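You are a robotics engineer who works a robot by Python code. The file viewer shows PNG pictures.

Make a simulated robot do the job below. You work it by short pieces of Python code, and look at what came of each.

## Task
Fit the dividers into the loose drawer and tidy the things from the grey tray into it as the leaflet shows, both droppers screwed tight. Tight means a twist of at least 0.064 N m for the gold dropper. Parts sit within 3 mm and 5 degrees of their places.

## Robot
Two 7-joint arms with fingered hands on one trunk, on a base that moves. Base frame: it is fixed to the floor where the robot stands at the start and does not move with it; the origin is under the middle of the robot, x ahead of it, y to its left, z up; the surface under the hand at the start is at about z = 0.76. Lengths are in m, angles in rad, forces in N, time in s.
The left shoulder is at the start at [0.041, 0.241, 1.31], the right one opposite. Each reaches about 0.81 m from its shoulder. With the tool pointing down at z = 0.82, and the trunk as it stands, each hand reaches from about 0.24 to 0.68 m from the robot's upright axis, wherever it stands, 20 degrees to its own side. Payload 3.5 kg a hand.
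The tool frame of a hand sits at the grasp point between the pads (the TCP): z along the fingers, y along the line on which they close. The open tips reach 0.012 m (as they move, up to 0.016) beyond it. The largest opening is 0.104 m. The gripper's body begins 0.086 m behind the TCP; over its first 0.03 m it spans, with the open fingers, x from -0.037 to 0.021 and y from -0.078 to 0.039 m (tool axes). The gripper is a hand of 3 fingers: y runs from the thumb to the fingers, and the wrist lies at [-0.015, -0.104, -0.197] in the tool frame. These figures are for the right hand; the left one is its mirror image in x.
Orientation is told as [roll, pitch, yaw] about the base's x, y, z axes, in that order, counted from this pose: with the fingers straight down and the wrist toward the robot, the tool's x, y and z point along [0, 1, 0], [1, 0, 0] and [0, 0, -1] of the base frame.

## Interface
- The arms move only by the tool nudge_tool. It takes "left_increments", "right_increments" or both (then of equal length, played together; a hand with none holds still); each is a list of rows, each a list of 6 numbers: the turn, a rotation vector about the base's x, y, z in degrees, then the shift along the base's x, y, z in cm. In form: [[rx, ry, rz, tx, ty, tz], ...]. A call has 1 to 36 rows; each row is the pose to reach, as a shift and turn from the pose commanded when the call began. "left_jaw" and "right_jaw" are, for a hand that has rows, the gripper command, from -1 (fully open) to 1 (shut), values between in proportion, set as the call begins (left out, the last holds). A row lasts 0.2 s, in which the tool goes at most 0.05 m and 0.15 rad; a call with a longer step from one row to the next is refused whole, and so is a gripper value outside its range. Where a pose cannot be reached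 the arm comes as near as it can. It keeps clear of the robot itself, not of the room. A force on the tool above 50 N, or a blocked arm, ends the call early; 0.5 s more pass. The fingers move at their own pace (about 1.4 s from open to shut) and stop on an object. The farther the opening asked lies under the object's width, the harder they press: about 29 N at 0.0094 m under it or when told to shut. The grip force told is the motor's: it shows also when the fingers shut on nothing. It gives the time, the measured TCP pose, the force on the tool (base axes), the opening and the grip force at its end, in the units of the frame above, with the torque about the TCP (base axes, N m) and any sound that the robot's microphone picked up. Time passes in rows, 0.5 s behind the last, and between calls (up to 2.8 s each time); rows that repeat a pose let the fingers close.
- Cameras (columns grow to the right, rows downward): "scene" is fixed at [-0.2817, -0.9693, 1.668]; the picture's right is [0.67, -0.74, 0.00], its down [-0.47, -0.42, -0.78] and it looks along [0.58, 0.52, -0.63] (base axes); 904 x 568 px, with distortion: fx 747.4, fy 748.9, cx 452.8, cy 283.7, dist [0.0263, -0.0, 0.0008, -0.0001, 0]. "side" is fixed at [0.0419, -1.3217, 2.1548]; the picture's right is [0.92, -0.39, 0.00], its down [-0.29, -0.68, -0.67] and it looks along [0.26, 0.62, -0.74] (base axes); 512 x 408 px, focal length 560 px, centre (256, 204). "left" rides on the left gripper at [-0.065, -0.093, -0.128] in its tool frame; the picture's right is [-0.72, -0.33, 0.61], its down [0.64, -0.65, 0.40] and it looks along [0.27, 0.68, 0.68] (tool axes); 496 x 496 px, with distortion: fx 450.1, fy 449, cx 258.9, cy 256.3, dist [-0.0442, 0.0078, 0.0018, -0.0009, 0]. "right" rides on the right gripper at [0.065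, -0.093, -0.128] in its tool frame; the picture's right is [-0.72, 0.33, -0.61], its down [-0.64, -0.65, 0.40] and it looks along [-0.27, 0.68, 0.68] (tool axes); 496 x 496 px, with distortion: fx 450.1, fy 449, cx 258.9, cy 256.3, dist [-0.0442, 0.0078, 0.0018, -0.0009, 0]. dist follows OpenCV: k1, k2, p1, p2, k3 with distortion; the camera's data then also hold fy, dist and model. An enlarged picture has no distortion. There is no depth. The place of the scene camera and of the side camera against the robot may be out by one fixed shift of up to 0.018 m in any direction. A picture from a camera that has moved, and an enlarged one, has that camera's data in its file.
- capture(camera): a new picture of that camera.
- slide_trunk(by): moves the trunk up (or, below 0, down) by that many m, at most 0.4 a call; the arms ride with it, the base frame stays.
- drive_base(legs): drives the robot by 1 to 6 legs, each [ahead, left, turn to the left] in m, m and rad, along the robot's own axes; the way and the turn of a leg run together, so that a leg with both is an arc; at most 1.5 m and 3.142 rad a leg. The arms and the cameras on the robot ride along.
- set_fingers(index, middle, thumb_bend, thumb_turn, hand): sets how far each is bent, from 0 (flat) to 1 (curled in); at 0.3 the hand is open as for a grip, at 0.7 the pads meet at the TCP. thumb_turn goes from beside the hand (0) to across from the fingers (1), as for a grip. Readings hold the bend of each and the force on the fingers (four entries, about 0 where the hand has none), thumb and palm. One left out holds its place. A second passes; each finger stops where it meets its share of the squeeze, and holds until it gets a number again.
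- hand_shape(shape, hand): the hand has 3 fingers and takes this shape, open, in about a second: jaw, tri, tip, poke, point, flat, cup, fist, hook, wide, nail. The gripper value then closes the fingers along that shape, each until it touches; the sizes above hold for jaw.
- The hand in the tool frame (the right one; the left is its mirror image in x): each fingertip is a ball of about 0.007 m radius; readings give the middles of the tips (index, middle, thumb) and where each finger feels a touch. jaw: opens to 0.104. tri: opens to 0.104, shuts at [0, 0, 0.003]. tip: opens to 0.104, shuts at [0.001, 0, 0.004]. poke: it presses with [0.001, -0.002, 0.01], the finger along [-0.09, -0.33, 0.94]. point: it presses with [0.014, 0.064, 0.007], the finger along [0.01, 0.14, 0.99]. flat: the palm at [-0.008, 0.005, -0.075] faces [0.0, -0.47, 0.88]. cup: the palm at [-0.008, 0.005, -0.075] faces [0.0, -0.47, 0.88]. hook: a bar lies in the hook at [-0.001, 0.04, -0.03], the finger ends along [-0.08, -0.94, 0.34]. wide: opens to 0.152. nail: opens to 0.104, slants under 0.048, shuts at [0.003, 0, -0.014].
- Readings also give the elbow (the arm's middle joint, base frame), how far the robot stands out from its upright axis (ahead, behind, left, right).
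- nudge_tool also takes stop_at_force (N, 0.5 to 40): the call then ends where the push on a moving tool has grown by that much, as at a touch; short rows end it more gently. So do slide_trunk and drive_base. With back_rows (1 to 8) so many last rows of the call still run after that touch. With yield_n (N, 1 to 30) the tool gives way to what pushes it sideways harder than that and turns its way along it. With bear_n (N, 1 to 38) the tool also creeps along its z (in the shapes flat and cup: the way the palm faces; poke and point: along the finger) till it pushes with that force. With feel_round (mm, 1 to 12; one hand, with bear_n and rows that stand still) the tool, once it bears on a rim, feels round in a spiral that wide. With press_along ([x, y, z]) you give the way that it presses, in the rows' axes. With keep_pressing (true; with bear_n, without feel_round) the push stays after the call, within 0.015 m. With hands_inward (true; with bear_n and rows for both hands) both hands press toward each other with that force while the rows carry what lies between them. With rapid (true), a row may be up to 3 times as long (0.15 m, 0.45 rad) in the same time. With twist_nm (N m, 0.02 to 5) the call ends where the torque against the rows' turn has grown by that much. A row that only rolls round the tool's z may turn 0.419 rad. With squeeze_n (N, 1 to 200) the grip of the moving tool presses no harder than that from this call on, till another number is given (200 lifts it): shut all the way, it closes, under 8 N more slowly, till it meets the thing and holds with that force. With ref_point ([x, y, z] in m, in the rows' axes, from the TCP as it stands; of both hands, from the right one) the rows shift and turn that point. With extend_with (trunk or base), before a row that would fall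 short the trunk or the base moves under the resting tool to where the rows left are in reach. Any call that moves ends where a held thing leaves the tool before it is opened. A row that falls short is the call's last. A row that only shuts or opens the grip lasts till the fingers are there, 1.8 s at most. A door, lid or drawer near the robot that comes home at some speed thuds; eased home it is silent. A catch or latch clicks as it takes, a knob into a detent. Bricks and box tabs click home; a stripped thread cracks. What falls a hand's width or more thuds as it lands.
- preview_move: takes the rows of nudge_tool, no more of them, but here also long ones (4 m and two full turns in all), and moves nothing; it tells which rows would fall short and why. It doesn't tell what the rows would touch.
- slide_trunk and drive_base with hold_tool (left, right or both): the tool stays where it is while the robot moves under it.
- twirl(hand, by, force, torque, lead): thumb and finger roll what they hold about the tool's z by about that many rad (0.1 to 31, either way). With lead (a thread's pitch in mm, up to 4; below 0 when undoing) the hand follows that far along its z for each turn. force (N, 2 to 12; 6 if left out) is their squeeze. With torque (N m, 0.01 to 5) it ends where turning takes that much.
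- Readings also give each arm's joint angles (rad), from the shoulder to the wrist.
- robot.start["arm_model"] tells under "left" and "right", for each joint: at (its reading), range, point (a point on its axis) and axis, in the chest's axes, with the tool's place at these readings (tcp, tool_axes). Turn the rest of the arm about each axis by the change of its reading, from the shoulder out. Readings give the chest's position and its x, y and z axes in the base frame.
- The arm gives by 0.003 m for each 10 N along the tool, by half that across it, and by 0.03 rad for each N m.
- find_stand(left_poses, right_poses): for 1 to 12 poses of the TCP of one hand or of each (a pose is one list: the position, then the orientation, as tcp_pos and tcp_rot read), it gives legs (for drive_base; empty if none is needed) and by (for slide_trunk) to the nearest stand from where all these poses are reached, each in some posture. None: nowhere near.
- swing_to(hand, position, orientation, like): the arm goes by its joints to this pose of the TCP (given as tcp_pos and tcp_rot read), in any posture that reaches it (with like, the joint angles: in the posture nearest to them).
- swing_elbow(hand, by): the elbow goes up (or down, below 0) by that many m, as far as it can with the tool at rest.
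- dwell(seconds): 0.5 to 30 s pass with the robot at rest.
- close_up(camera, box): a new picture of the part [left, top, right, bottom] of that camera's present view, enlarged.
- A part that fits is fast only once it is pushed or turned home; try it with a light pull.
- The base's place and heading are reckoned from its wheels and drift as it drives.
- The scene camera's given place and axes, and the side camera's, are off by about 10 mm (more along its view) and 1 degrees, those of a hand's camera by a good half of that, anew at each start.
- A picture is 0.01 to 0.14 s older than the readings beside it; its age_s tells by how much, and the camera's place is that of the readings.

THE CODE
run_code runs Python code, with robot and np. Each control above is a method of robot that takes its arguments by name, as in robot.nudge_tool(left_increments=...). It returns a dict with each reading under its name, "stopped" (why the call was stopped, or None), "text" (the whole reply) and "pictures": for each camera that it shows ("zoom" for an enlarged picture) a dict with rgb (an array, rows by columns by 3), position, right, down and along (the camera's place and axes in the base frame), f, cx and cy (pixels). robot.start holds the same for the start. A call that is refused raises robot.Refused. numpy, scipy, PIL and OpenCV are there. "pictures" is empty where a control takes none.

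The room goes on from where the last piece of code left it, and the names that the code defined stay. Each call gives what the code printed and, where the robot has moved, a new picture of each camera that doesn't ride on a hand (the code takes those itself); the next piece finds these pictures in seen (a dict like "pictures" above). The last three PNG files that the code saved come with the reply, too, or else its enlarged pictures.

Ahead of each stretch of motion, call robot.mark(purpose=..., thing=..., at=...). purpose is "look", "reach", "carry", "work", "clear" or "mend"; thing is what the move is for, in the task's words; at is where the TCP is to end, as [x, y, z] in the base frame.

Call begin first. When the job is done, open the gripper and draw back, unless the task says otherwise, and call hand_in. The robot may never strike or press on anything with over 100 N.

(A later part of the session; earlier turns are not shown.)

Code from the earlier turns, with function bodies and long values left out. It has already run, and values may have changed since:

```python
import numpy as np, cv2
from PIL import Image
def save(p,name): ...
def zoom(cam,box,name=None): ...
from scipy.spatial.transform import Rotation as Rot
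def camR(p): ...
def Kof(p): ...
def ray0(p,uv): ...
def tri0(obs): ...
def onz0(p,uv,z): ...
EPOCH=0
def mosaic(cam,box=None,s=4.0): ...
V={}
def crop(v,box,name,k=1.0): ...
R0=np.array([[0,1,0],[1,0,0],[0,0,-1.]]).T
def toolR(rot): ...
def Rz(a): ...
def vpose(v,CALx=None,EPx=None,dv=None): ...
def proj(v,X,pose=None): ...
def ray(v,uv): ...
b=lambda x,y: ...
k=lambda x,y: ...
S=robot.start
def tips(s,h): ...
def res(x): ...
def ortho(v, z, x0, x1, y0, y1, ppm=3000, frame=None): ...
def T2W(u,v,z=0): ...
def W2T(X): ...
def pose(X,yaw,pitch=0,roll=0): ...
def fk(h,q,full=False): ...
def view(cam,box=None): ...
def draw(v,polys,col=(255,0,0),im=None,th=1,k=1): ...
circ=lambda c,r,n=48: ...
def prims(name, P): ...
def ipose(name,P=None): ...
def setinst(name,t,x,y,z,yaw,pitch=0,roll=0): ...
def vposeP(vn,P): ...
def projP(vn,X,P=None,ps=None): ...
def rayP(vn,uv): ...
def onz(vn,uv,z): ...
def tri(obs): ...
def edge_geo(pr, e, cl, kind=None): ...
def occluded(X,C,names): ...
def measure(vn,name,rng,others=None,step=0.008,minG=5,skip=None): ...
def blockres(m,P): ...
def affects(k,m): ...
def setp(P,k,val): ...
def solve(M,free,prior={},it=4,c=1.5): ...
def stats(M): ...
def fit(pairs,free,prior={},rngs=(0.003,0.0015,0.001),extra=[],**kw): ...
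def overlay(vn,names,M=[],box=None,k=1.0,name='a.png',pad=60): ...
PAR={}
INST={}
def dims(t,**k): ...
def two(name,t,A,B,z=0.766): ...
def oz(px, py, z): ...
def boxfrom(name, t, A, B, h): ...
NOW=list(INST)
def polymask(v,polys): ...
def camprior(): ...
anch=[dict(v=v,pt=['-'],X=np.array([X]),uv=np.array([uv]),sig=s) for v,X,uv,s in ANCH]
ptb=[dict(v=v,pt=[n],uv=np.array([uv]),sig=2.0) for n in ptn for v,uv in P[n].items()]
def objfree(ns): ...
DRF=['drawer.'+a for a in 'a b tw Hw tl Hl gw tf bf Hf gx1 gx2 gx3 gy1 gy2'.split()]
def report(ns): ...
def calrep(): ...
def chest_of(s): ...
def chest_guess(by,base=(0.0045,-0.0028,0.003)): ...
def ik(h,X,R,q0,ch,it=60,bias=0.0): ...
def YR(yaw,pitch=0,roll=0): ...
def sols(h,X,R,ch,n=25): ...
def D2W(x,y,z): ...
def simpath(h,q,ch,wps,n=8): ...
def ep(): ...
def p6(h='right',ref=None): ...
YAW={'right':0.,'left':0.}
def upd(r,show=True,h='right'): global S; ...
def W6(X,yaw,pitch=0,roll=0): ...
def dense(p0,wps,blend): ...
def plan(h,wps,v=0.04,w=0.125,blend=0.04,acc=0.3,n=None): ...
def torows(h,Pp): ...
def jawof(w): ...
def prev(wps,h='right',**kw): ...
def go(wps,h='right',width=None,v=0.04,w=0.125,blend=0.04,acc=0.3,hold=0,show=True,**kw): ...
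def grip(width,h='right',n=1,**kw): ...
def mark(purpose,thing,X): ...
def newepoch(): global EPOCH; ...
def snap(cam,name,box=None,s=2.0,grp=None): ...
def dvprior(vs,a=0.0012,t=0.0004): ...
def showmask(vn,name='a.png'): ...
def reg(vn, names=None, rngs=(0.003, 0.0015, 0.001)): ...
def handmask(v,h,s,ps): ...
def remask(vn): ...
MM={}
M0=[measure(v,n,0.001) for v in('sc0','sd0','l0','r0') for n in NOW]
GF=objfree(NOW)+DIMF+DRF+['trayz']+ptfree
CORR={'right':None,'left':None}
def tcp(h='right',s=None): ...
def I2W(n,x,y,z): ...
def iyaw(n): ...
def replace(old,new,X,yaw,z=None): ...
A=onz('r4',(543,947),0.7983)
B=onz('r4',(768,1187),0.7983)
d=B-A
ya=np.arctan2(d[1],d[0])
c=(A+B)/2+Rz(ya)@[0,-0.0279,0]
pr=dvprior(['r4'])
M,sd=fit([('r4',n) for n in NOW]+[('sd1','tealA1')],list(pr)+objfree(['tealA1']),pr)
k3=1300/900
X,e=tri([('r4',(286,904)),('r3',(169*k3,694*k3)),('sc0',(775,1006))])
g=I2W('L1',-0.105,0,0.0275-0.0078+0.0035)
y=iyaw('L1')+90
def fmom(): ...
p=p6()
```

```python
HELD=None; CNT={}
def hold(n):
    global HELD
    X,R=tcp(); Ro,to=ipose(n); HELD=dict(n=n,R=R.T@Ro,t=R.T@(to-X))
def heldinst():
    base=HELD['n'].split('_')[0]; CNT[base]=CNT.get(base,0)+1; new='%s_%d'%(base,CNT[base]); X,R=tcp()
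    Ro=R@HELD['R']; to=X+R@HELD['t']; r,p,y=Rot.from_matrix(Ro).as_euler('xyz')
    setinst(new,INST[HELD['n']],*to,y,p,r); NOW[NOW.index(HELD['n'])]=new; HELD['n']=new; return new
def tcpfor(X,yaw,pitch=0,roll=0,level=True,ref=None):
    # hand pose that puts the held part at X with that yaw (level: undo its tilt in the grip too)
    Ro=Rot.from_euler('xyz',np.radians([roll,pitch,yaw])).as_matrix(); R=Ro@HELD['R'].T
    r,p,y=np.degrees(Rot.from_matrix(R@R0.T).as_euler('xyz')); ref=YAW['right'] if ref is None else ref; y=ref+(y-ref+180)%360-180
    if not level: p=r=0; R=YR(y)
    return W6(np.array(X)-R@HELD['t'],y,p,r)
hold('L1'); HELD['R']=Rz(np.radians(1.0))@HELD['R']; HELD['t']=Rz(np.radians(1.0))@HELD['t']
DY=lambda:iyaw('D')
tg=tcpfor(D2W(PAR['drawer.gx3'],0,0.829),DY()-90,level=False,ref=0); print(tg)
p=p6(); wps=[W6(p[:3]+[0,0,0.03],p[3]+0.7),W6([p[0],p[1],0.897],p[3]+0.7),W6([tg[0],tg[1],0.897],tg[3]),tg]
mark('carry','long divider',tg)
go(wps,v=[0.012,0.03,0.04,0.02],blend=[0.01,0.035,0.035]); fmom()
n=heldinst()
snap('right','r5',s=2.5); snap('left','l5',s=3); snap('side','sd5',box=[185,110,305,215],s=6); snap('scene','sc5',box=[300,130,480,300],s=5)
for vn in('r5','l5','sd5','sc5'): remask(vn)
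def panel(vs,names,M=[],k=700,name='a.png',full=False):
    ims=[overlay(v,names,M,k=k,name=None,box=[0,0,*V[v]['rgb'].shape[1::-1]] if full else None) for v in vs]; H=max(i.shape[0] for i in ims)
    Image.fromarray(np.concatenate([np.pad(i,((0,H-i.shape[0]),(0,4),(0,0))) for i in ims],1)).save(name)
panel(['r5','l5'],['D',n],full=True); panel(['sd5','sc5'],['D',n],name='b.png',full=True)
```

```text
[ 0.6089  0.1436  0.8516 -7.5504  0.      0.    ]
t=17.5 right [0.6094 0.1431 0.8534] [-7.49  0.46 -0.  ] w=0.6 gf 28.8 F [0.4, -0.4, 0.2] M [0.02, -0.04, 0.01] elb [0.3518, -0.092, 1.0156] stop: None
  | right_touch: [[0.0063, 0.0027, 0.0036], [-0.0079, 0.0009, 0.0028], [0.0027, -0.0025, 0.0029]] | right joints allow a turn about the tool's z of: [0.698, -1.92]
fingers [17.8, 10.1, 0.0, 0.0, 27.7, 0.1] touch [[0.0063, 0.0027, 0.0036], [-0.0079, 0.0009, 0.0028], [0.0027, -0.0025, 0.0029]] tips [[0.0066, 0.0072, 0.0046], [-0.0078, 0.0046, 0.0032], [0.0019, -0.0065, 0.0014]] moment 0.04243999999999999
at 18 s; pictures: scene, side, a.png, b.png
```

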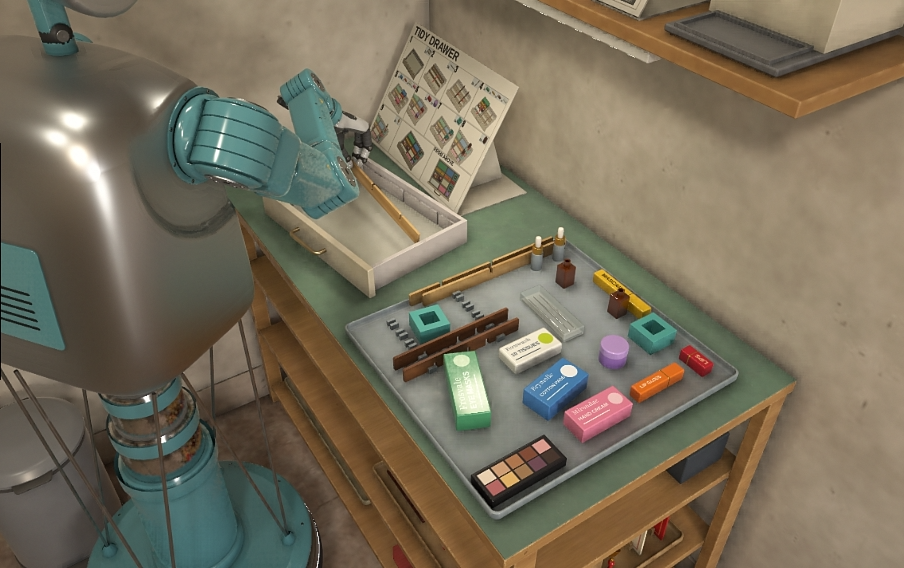

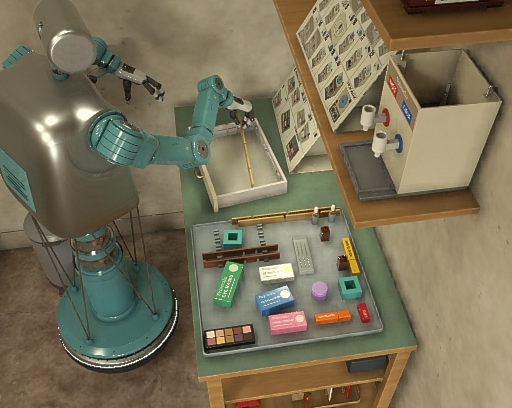

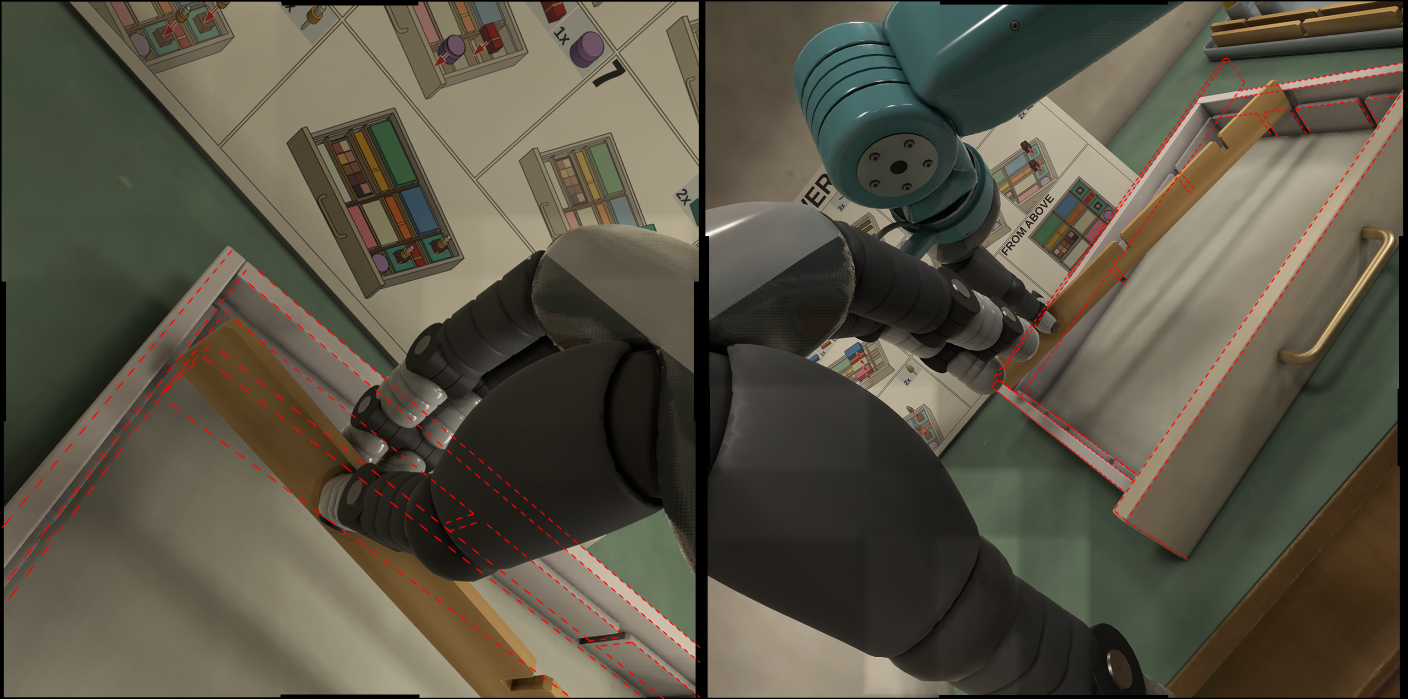

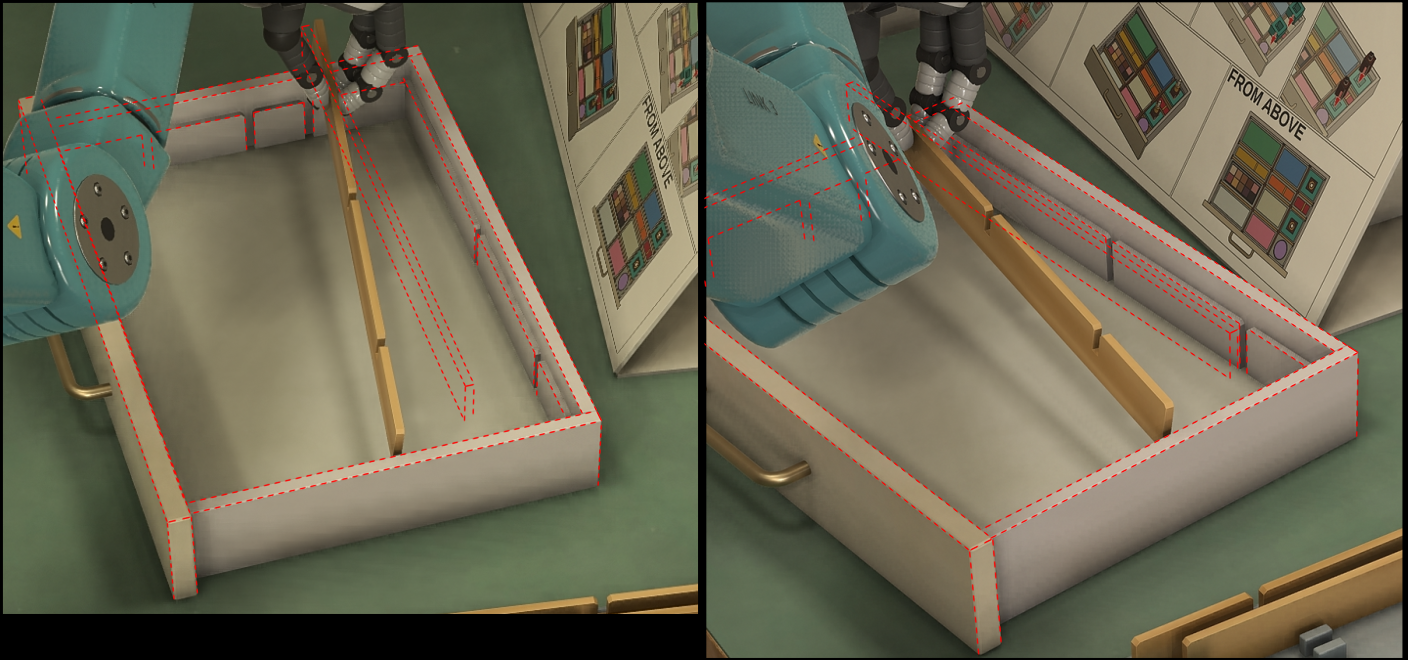

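```python
def pan(vn,x,y,off=0,k=700): s=max(V[vn]['rgb'].shape[:2])/k; return (vn,((x-off)*s,y*s))
A,e=tri([pan('r5',236,320),pan('sd5',317,20)]); print(A,e)
B,e=tri([pan('sd5',399,431),pan('sc5',1169,402,704),pan('l5',1274,82,704)]); print(B,e)
d=B-A; d/=np.linalg.norm(d); ya=np.arctan2(d[1],d[0]); pi_=-np.arcsin(d[2]); Rr=Rot.from_euler('xyz',[0,pi_,ya]).as_matrix(); c=(A+B)/2-Rr@[0,0,0.027]
setinst(n,'long',*c,ya,pi_,0); print(np.degrees([ya,pi_]),np.linalg.norm(B-A))
def six(n): return [n+':'+a for a in('x','y','z','yaw','pitch','roll')]
vs=['r5','l5','sd5','sc5']; pr=dvprior(['r5']); pr.update(dvprior(['l5'],0.004,0.002))
M1,sd=fit([(v,'D') for v in vs[:2]],list(pr),pr)
M,sd=fit([(v,q) for v in vs for q in('D',n)],list(pr)+six(n),pr,rngs=(0.003,0.002,0.001)); print(stats(M),np.round([PAR[k]*1000 for k in pr],2))
def W2D(X): R,t=ipose('D'); Y=(np.asarray(X)-t)@R; Y[...,2]+=t[2]; return Y
def ends(n):
    L=PAR[INST[n]+'.L']/2; print(n,'ends (drawer frame, mm)',np.round(W2D(I2W(n,-L,0,0))*1000,1),np.round(W2D(I2W(n,L,0,0))*1000,1),'ypr',np.round([(iyaw(n)-DY()+180)%360-180,np.degrees(PAR[n+':pitch']),np.degrees(PAR[n+':roll'])],2))
ends(n); MM['5']=M
panel(['r5','l5'],['D',n],M,full=True)
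```

```text
[0.6231 0.2018 0.8628] [1.4, 1.4]
[ 0.541  -0.1184  0.8303] [0.6, 1.0, 0.4]
[-104.3836    5.6157] 0.3321201373917917
r5/D:80,0.21 r5/L1_1:48,0.04 l5/D:352,0.21 l5/L1_1:114,0.10 sd5/D:229,0.18 sd5/L1_1:59,0.10 sc5/D:180,0.20 sc5/L1_1:41,0.03 [-1.12 -0.26  0.22 -0.54 -2.49  0.06  2.14  1.55  0.08 -0.83 -0.52  0.74]
L1_1 ends (drawer frame, mm) [ 55.4 166.6 837.5] [   8.  -161.4  804.1] ypr [-98.22   5.75  -4.93]
at 18 s; pictures: a.png
```

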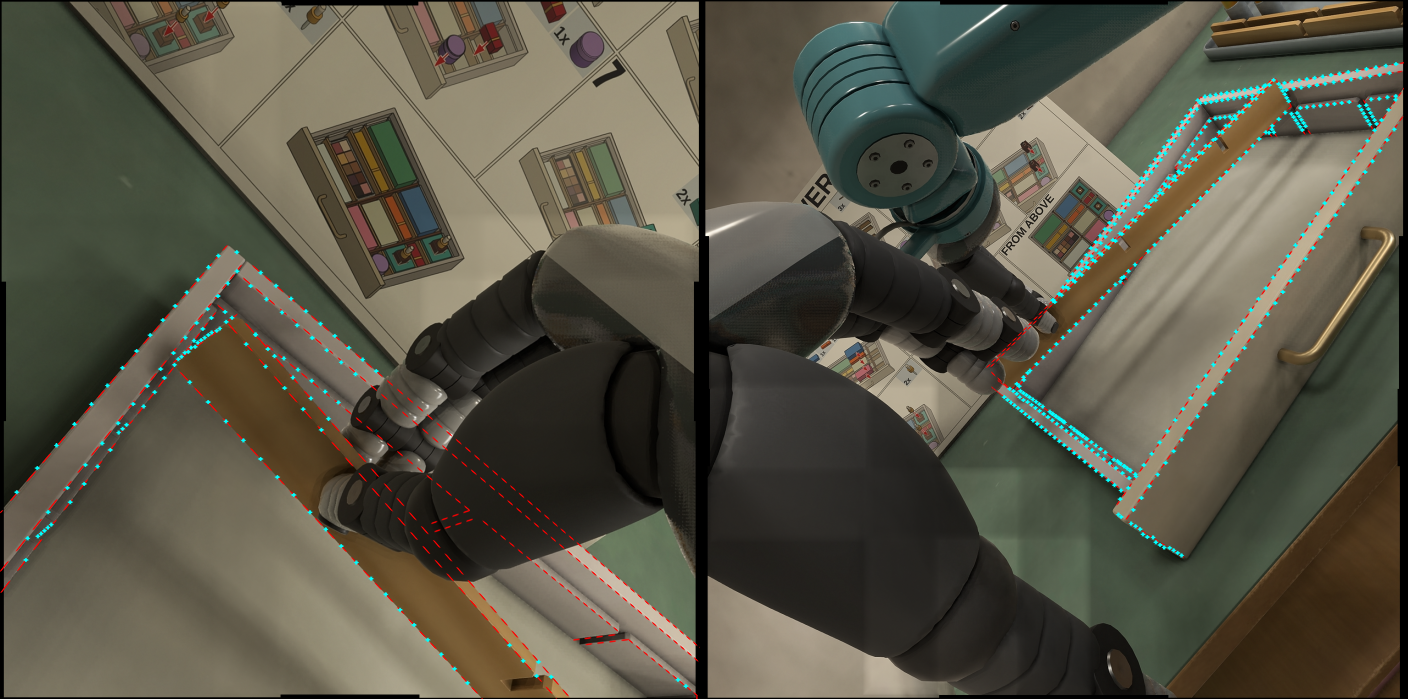

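```python
HV=['r1','r2','r3','r4','r5']; XF=objfree(['tealA1'])+six(n)
def joint(it=4):
    pr=camprior(); pr.update(dvprior(HV,0.0015,0.0006)); pr.update(dvprior([v for v in V if v[0]=='l' and 'grp' in V[v] and any(m and m['v']==v for q in MM.values() for m in q)],0.0015,0.0006))
    for e in range(1,EPOCH+1): pr.update({'ep%d.0'%e:(0,0.02),'ep%d.1'%e:(0,0.02),'ep%d.2'%e:(0,0.05)})
    sd=solve(M0+sum(MM.values(),[])+anch+ptb,GF+XF+list(pr),pr,it=it); calrep(); print('ep',ep()*1000,'sd right',np.round([sd['right.%d'%i]*1000 for i in range(6)],2),'trayz',PAR['trayz'])
    for vn in HV: print(vn,np.round([PAR['dv%s.%d'%(vn,i)]*1000 for i in range(6)],2))
joint(); ends(n); report(['D','L2','L3']); print({k:round(float(PAR[k])*1000,1) for k in DRF+['long.L','long.W','long.H','short.L']})
CORR['right']='r5'; hold(n)
def divpose(x,yc,zl,zr):
    # long divider: left/right bottom ends at heights zl, zr
    L=PAR['long.L']; pit=np.degrees(np.arcsin((zl-zr)/L)); return D2W(x,yc,(zl+zr)/2),pit
X,pit=divpose(PAR['drawer.gx3'],0.0008,0.822,0.807); tg=tcpfor(X,DY()-90,pit); print(tg,p6()); prev([tg])
```

```text
scene [-0.266  -0.0365 -0.285 ] [-9.3684 -0.7721 -7.2698] 0.0021
side [-0.0515 -0.072   0.2368] [-1.5425 -3.8805  5.1953] 0.0002
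left [-0.4803 -0.1028  0.0221] [ 6.1103 -2.7918  4.0184] -0.0027
right [0.3496 0.3466 0.3445] [ -1.1626  -1.1283 -14.9036] -0.0002
ep [-0.6401  0.6614 -4.4552] sd right [0.87 0.59 0.83 0.42 0.45 0.61] trayz 0.7669051956398378
r1 [-1.13 -0.38  0.87  0.46  1.05  0.11]
r2 [-0.42  1.6  -2.37  0.15  0.66 -0.89]
r3 [-0.14  1.39  0.76 -0.24 -0.66 -0.01]
r4 [ 0.79  0.19 -0.4   0.06 -0.49 -0.02]
r5 [-0.59 -0.08  0.29  0.   -0.71  0.03]
L1_1 ends (drawer frame, mm) [ 55.7 166.9 837.2] [   8.1 -161.9  803.9] ypr [-98.23   5.73  -4.89]
D [0.548  0.0444 0.762 ] yaw -6.07 table [0.2026 0.7727]
L2 [ 0.6067 -0.2652  0.7669] yaw -14.94 table [0.3371 0.4878]
L3 [ 0.5909 -0.246   0.7669] yaw -14.42 table [0.317  0.5023]
{'drawer.a': 117.5, 'drawer.b': 167.7, 'drawer.tw': 9.0, 'drawer.Hw': 54.3, 'drawer.tl': 4.2, 'drawer.Hl': 37.6, 'drawer.gw': 5.7, 'drawer.tf': 14.2, 'drawer.bf': 188.4, 'drawer.Hf': 64.6, 'drawer.gx1': -57.1, 'drawer.gx2': 9.9, 'drawer.gx3': 48.9, 'drawer.gy1': 15.5, 'drawer.gy2': -99.4, 'long.L': 334.0, 'long.W': 5.2, 'long.H': 27.6, 'short.L': 233.9}
[ 0.6091  0.1433  0.8419  0.5364 -4.0224 -3.7379] [ 0.6085  0.1419  0.8534 -7.458   0.4493 -0.033 ]
5 rows: every row is in reach | right fingertips at the last pose, as now bent (base frame): [[0.615, 0.152, 0.837], [0.613, 0.137, 0.839], [0.601, 0.147, 0.838]]
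at 18 s; pictures: scene, side
```

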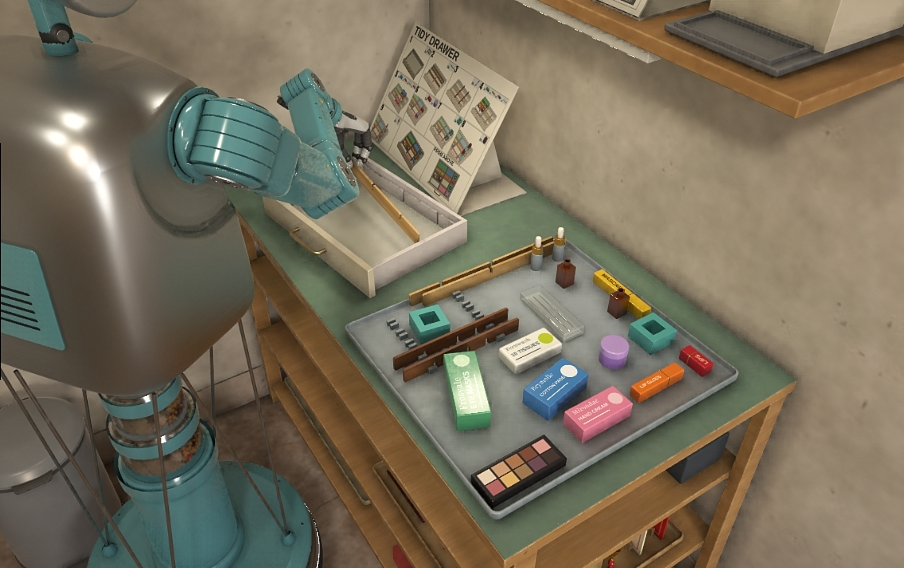

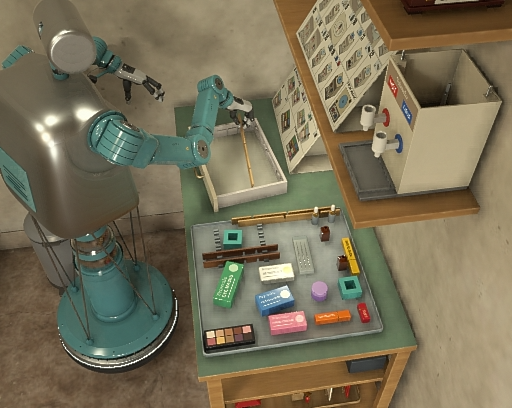

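```python
NV=[5]
def look(fitn=None,cams=('right','left','side','scene'),ref=None,rngs=(0.003,0.002,0.001),show=True,sdbox=[185,110,305,215],scbox=[300,130,480,300],free6=True,freeD=False,rs=2.5):
    NV[0]+=1; i=NV[0]; vs=[]
    if fitn is None and HELD: fitn=[heldinst()]
    fitn=fitn or []
    for c in cams:
        vn={'right':'r','left':'l','side':'sd','scene':'sc'}[c]+str(i)
        snap(c,vn,box={'right':None,'left':[200,0,496,400],'side':sdbox,'scene':scbox}[c],s={'right':rs,'left':3,'side':6,'scene':5}[c]); remask(vn); vs.append(vn)
    return refit(vs,fitn,ref,rngs,show,free6,freeD)
def refit(vs,fitn,ref=None,rngs=(0.003,0.002,0.001),show=True,free6=True,freeD=False):
    ref=[q for q in (ref or ['D']) if q not in fitn]; pr={}
    for v in vs:
        V[v]['insts']=list(NOW)
        if v[0]=='r': pr.update(dvprior([v],0.002,0.001))
        if v[0]=='l': pr.update(dvprior([v],0.004,0.002))
    if pr: fit([(v,q) for v in vs if v[0] in 'rl' for q in ref],list(pr),pr,rngs=(0.003,0.0015))
    fr=sum([six(q) if free6 else objfree([q]) for q in fitn],[])+(objfree(['D']) if freeD else [])
    for q in fitn:
        if free6:
            for a,s in(('x',0.004),('y',0.004),('z',0.004),('yaw',0.1),('pitch',0.07),('roll',0.07)): pr[q+':'+a]=(PAR[q+':'+a],s)
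    M,sd=fit([(v,q) for v in vs for q in ref+fitn],[k for k in pr if k[:2]=='dv']+fr,pr,rngs=rngs)
    print(stats(M))
    for v in vs:
        if v[0]=='r': CORR['right']=v; print(v,'dv',np.round([PAR['dv%s.%d'%(v,i)]*1000 for i in range(6)],2))
    if HELD and HELD['n'] in fitn: hold(HELD['n'])
    global LM,LV; LM=M; LV=vs
    if show:
        panel(vs[:2],ref+fitn,M,full=True,k=640)
        if len(vs)>2 and show>1: panel(vs[2:],ref+fitn,M,full=True,k=640,name='b.png')
    return M
X,pit=divpose(PAR['drawer.gx3'],0.0012,0.822,0.807); tg=tcpfor(X,DY()-90,pit)
mark('carry','long divider',tg); go([tg],v=0.01,w=0.035)
look(); ends(HELD['n'])
```

```text
t=19.2 right [0.61   0.1435 0.8409] [ 0.43 -3.95 -3.38] w=1.2 gf 29.6 F [0.6, 0.6, -1.2] M [0.03, -0.04, 0.0] elb [0.3495, -0.0987, 1.0048] stop: None
  | right_touch: [[0.0066, 0.0026, 0.0029], [-0.0084, 0.001, 0.0023], [0.0015, -0.0031, 0.0015]] | right joints allow a turn about the tool's z of: [0.698, -1.745]
r6/D:70,0.06 r6/L1_2:48,0.05 l6/D:342,0.15 l6/L1_2:121,0.08 sd6/D:218,0.17 sd6/L1_2:52,0.13 sc6/D:175,0.14 sc6/L1_2:40,0.19
r6 dv [-0.63  0.72  0.74 -0.23  0.57 -1.05]
L1_2 ends (drawer frame, mm) [ 49.1 167.4 821.8] [  48.8 -166.   804.2] ypr [-90.06   3.02  -0.55]
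at 19 s; pictures: scene, side, a.png
```

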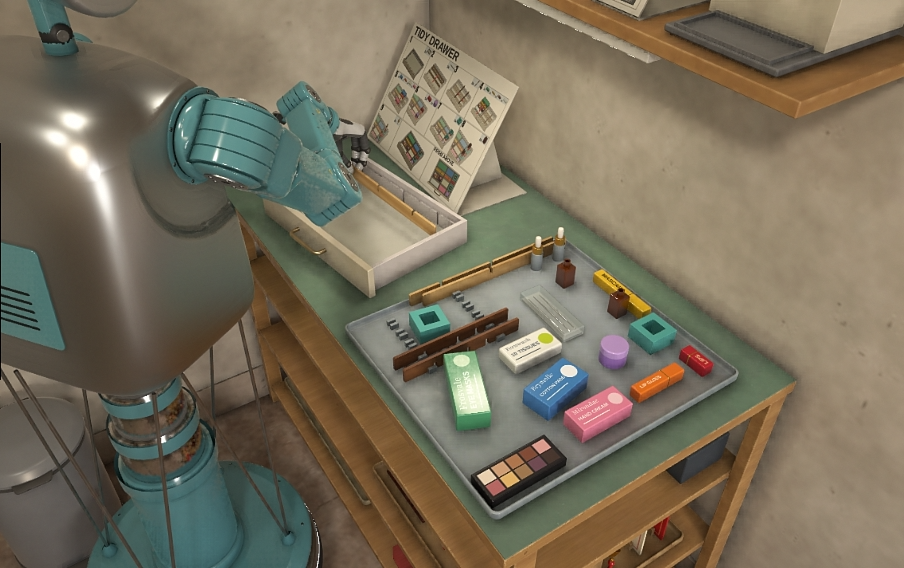

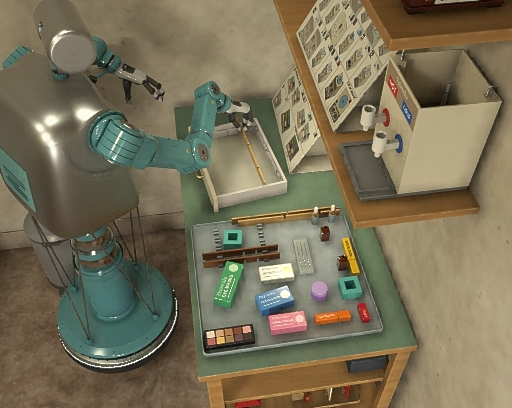

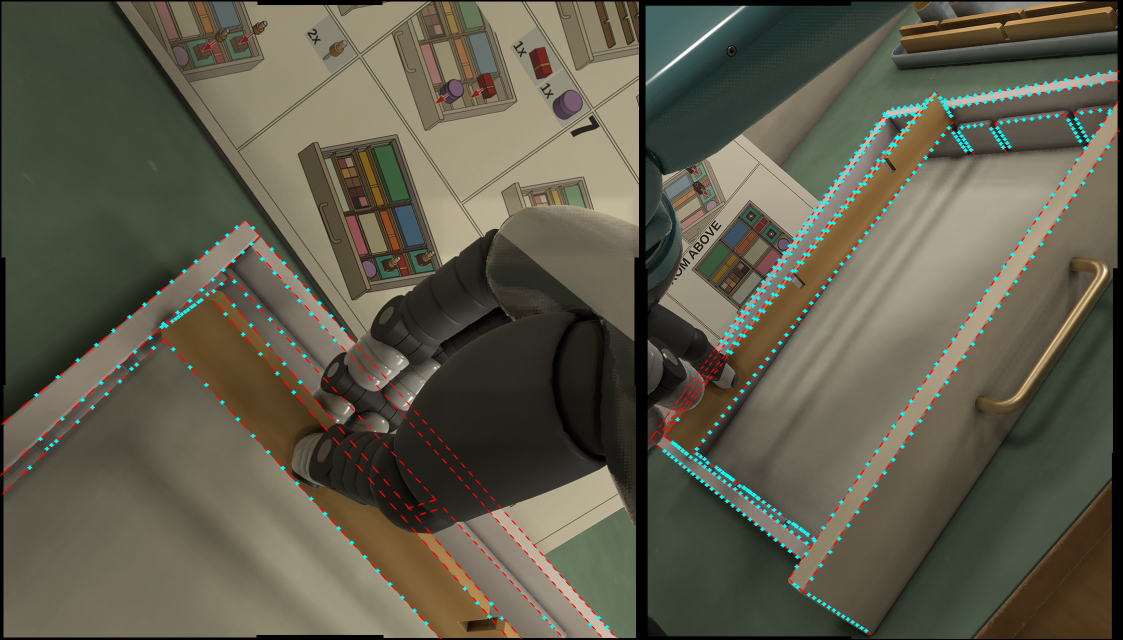

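```python
def dwp(x,yc,zl,zr): X,pit=divpose(x,yc,zl,zr); return tcpfor(X,DY()-90,pit)
gx=PAR['drawer.gx3']; wps=[dwp(gx,0.0002,0.809,0.802),dwp(gx,0,0.796,0.794),dwp(gx,0,0.768,0.768)]
mark('carry','long divider',wps[-1]); go(wps,v=0.005,w=0.02,blend=0.004,stop_at_force=4)
look(); ends(HELD['n'])
```

```text
t=21.7 right [0.607  0.1437 0.791 ] [ 0.49 -4.35 -6.42] w=0.9 gf 29.1 F [1.3, 0.4, 2.6] M [0.02, 0.0, -0.03] elb [0.3484, -0.0896, 1.0092] stop: None
  | right_touch: [[0.0065, 0.0023, 0.0025], [-0.0079, 0.0016, 0.003], [0.0013, -0.0028, 0.0016]] | right joints allow a turn about the tool's z of: [0.524, -1.571]
r7/D:75,0.14 r7/L1_3:29,0.04 l7/D:246,0.14 l7/L1_3:117,0.07 sd7/D:211,0.19 sd7/L1_3:43,0.11 sc7/D:173,0.13 sc7/L1_3:32,0.04
r7 dv [ 0.3  -1.35  0.14 -0.09 -1.19 -0.41]
L1_3 ends (drawer frame, mm) [ 48.6 165.3 769.6] [  48.1 -168.6  770.2] ypr [-90.08  -0.11  -0.27]
at 22 s; pictures: scene, side, a.png
```

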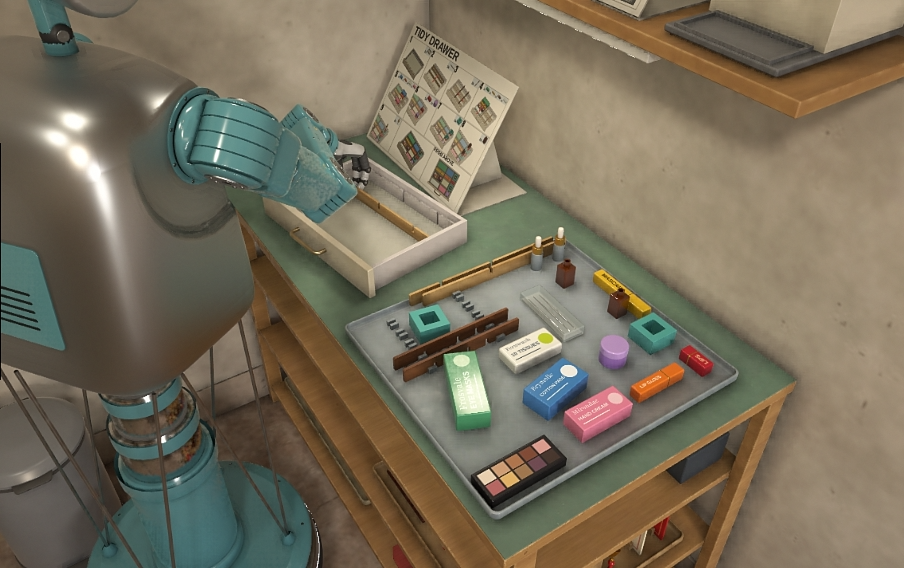

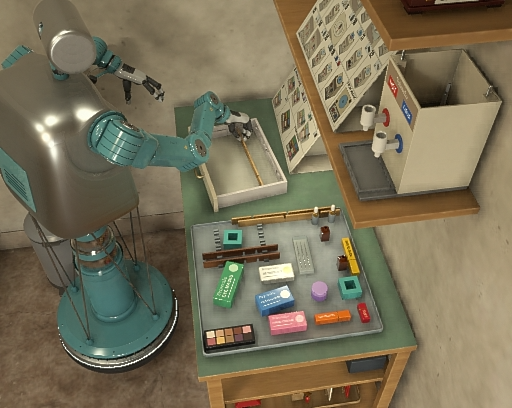

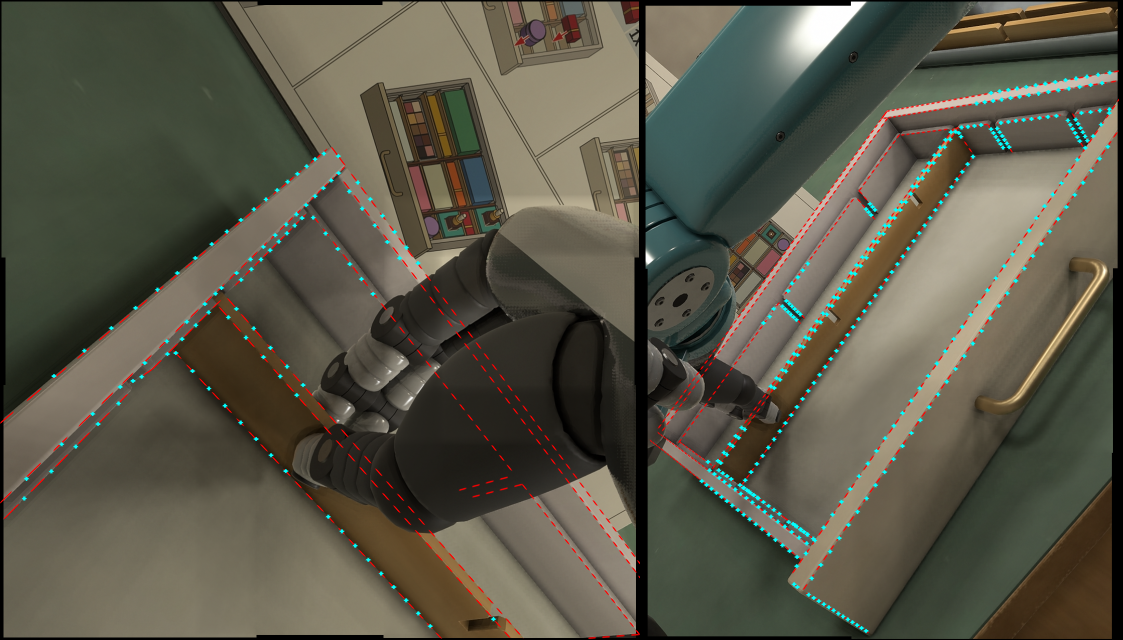

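```python
def settle(n,X,yaw):
    global HELD
    setinst(n,INST[n],*X,np.radians(yaw)); HELD=None
settle(HELD['n'],D2W(PAR['drawer.gx3'],0,0.770),DY()-90); L1=NOW[1]; print(NOW)
p=p6(); mark('clear','long divider',p[:3]+[0,0,0.06]); grip(0.013); print(S['right_fingertips'])
# hand pose with the index tip in L3's notch
Rd=Rz(np.radians(iyaw('L3')+90))@R0
ft=np.array(S['right_fingertips'])
for sg in(1,-1):
    Rq=Rd@Rot.from_euler('y',sg*np.radians(4)).as_matrix(); dz=(Rq@(ft[0]-ft[1]))[2]
    if dz<-0.001: break
r_,p_,y_=np.degrees(Rot.from_matrix(Rq@R0.T).as_euler('xyz')); print(dz,r_,p_,y_)
notch=I2W('L3',-0.0994,0,0.0276+0.005); tg=W6(notch-Rq@ft[0],y_,p_,r_); print(tg)
mark('reach','long divider',tg)
go([W6([p[0],p[1],0.865],p[3]),W6([tg[0],tg[1],0.865],*tg[3:]),tg+[0,0,0.018,0,0,0]],v=[0.025,0.04,0.02],blend=0.03)
look(fitn=['L3','L2'],cams=('right','side'),ref=['D','tealA1'],sdbox=[190,180,350,270],free6=False); report(['L2','L3'])
```

```text
['D', 'L1_3', 'L2', 'L3', 'S1', 'S2', 'green0', 'blue0', 'pink0', 'tissue0', 'palette0', 'clear0', 'mascara0', 'gloss0', 'lips0', 'tealA1', 'tealB0', 'jar0', 'botA0', 'botB0', 'stA', 'dropA0', 'stB', 'dropB0']
t=23.0 right [0.6087 0.143  0.7894] [ 0.55 -4.3  -6.36] w=12.1 gf 0.1 F [-0.3, -0.6, 0.1] M [0.01, 0.01, 0.01] elb [0.3475, -0.0872, 1.0107] stop: None
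  | left_mean force: [-0.2, 0.25, -0.04] | right_mean force: [0.29, -0.15, 1.38] | right joints allow a turn about the tool's z of: [0.524, -1.571]
[[0.0058, 0.0138, 0.004], [-0.0105, 0.0127, 0.0037], [0.001, -0.0152, 0.003]]
-0.0014362997371071898 -3.999999999999999 0.0 75.58084654288061
[ 0.4965 -0.236   0.8039 75.5808  0.     -4.    ]
t=27.1 right [ 0.495  -0.2355  0.8229] [75.66 -0.06 -4.13] w=12.4 gf 0.0 F [0.5, -0.3, 0.8] M [0.0, -0.06, 0.0] elb [0.2831, -0.4701, 1.1768] stop: None
  | right joints allow a turn about the tool's z of: [0.175, -2.793]
r8/D:204,0.15 r8/tealA1:11,0.06 r8/L3:43,0.04 r8/L2:57,0.04 sd8/D:13,0.14 sd8/tealA1:59,0.17 sd8/L3:19,0.07 sd8/L2:44,0.15
r8 dv [ 0.81  1.2  -0.4  -0.34  1.29 -0.88]
L2 [ 0.6065 -0.2651  0.7669] yaw -14.97 table [0.3369 0.4878]
L3 [ 0.5907 -0.246   0.7669] yaw -14.44 table [0.3168 0.5023]
at 27 s; pictures: scene, side, a.png
```

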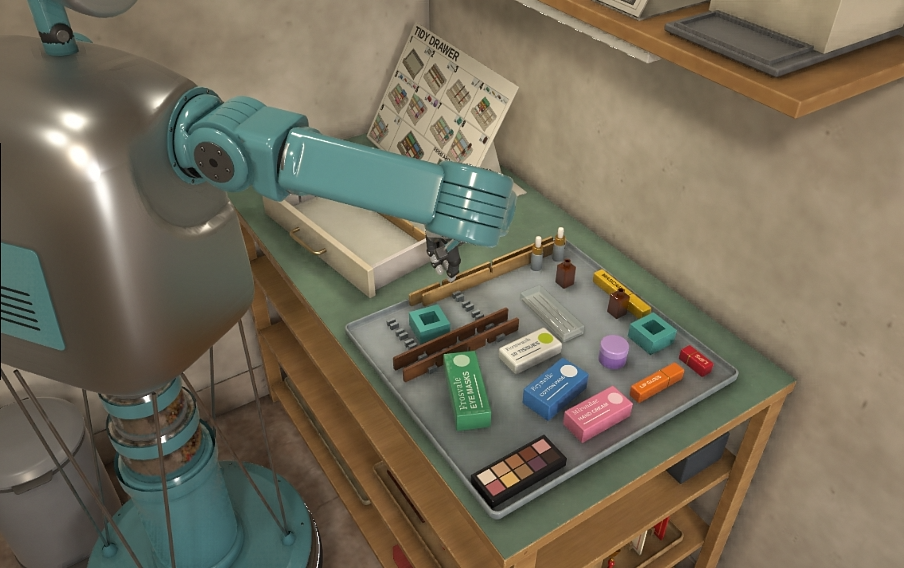

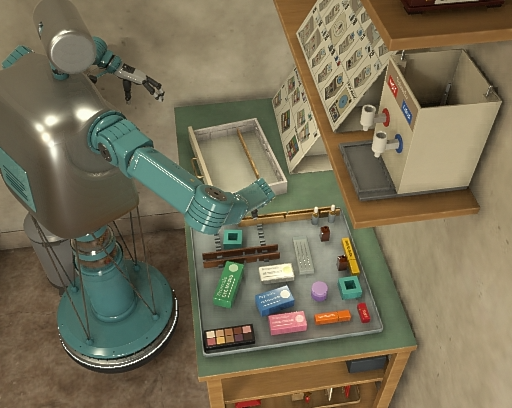

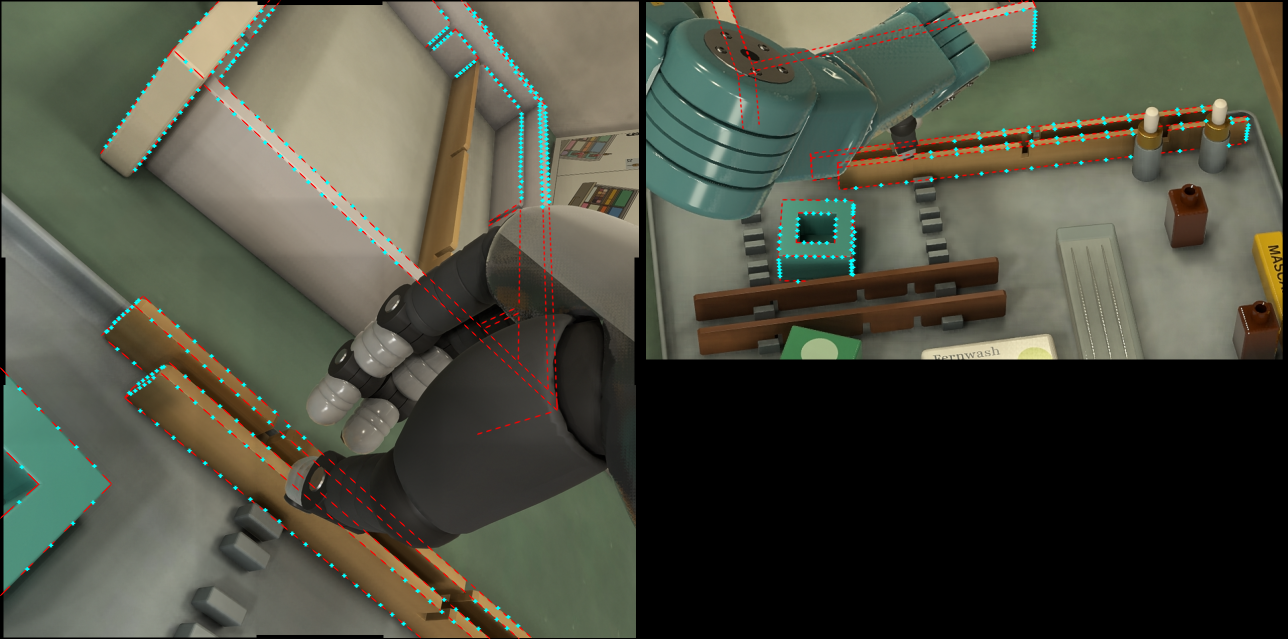

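```python
print(S['right_joint angles'],S['right_fingertips'])
ft=np.array(S['right_fingertips']); notch=I2W('L3',-0.0994,0.0004,0.0276+0.005); tg=W6(notch-Rq@ft[0],y_,p_,r_)
mark('reach','long divider',tg)
go([tg+[0,0,0.008,0,0,0],tg-[0,0,0.001,0,0,0]],v=[0.005,0.002],blend=0.002,stop_at_force=1.5); print(tg); fmom()
look(fitn=['L3'],cams=('right',),ref=['D','tealA1','L2'],show=False); ends('L3'); report(['L3']); overlay(LV[0],['L3','L2'],box=[200,600,1000,1280],k=1,name='a.png')
d=Rz(PAR['L3:yaw'])@[-0.10,0,0]; prev([p6()+np.r_[d,0,0,0]])
```

```text
[0.113, 1.513, -0.604, 1.834, 1.965, -0.501, -1.103] [[0.0059, 0.0124, 0.0037], [-0.0107, 0.0133, 0.004], [0.001, -0.0152, 0.003]]
t=29.5 right [ 0.4974 -0.2349  0.8044] [75.72  0.   -4.13] w=12.5 gf 0.0 F [-0.1, -0.9, 0.5] M [0.0, -0.01, -0.01] elb [0.2839, -0.4649, 1.1561] stop: stopped in row 8 (right hand): the force on the tool changed by as much as was asked; the commanded pose now lies on the row's line, as far along as the tool got
  | right_touch: [-, [-0.0071, 0.0115, 0.0104], -] | right joints allow a turn about the tool's z of: [0.175, -2.793] | stopped in row 8 (right hand): the force on the tool changed by as much as was asked; the commanded pose now lies on the row's line, as far along as the tool got
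[ 0.4969 -0.2342  0.8036 75.5808  0.     -4.    ]
fingers [0.0, 0.9, 0.1, 0.0, 0.1, 0.0] touch [None, [-0.0071, 0.0115, 0.0104], None] tips [[0.0059, 0.0124, 0.0037], [-0.0106, 0.0124, 0.0033], [0.001, -0.0152, 0.003]] moment None
r9/D:204,0.15 r9/tealA1:11,0.03 r9/L2:42,0.07 r9/L3:29,0.03
r9 dv [-0.87  1.34 -0.84  0.75 -0.28 -1.88]
L3 ends (drawer frame, mm) [ -92.1 -259.5  766.1] [ 238.  -309.8  768.2] ypr [-8.66 -0.35  0.42]
L3 [ 0.5905 -0.2464  0.7671] yaw -14.73 table [0.3168 0.5019]
6 rows: every row is in reach | right fingertips at the last pose, as now bent (base frame): [[0.401, -0.194, 0.8], [0.417, -0.198, 0.801], [0.399, -0.222, 0.801]]
at 30 s; pictures: scene, side, a.png
```

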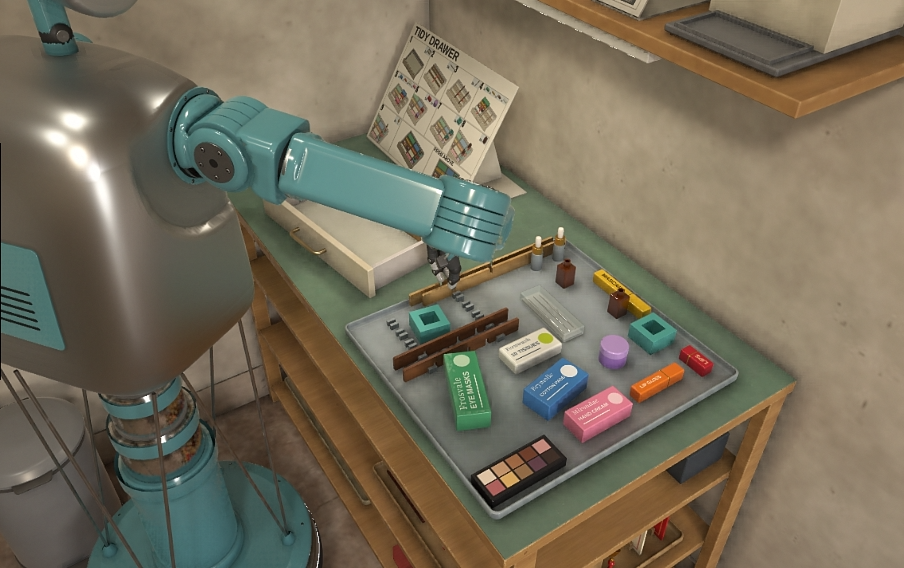

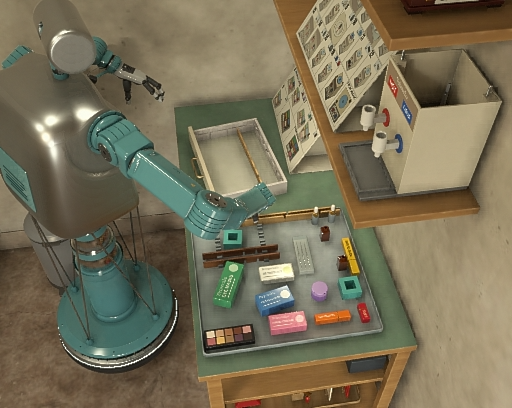

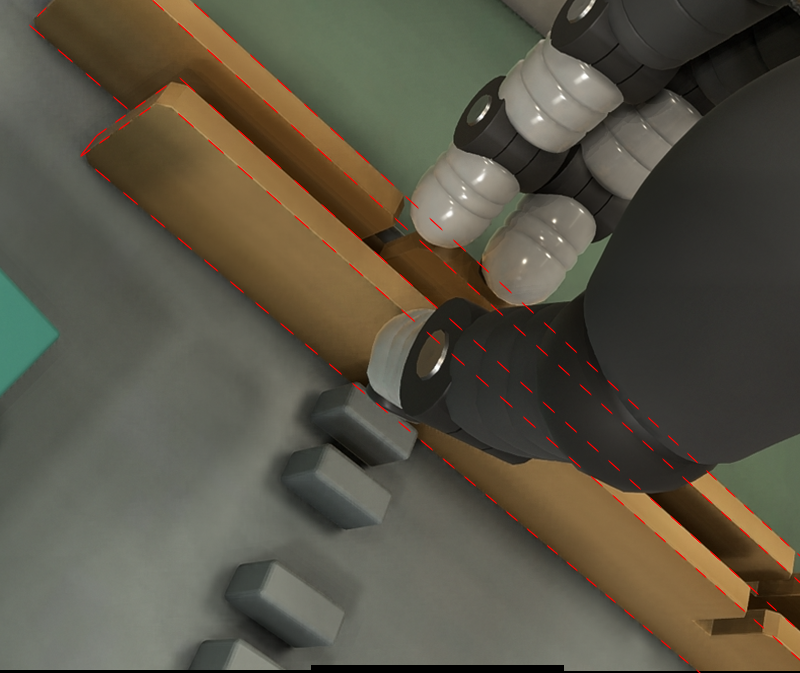

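```python
setinst('L3','long',0.5907,-0.246,0.7669,np.radians(-14.44))
d=Rz(PAR['L3:yaw'])@[-0.102,0,0]; tg=p6()+np.r_[d,0,0,0]
mark('work','long divider',tg); go([tg],v=0.01,acc=0.1,bear_n=1.5); fmom()
replace('L3','L3b',ipose('L3')[1]+d*0.99,-14.44)
look(fitn=['L3b','L2'],cams=('right','side'),ref=['D','tealA1'],sdbox=[190,180,350,270],free6=False); report(['L2','L3b'])
```

```text
t=32.6 right [ 0.3983 -0.209   0.8031] [75.83 -0.11 -4.13] w=13.2 gf 0.1 F [0.4, 0.8, 2.9] M [0.01, -0.09, -0.06] elb [0.2801, -0.4732, 1.2084] stop: None
  | right_touch: [-, [-0.006, 0.0115, 0.0126], -] | right joints allow a turn about the tool's z of: [0.0, 0.0]
fingers [0.0, 2.8, 0.0, 0.0, 0.0, 0.0] touch [None, [-0.006, 0.0115, 0.0126], None] tips [[0.0061, 0.0138, 0.0042], [-0.0103, 0.0142, 0.0042], [0.001, -0.0152, 0.003]] moment None
r10/D:210,0.12 r10/tealA1:18,0.05 r10/L3b:40,0.04 r10/L2:12,0.03 sd10/D:29,0.11 sd10/tealA1:64,0.16 sd10/L3b:24,0.05 sd10/L2:63,0.15
r10 dv [ 0.88  2.29  2.13 -0.27  1.02 -1.1 ]
L2 [ 0.6065 -0.2651  0.7669] yaw -14.99 table [0.3369 0.4878]
L3b [ 0.4917 -0.2201  0.7669] yaw -14.05 table [0.2145 0.5025]
at 33 s; pictures: scene, side, a.png
```

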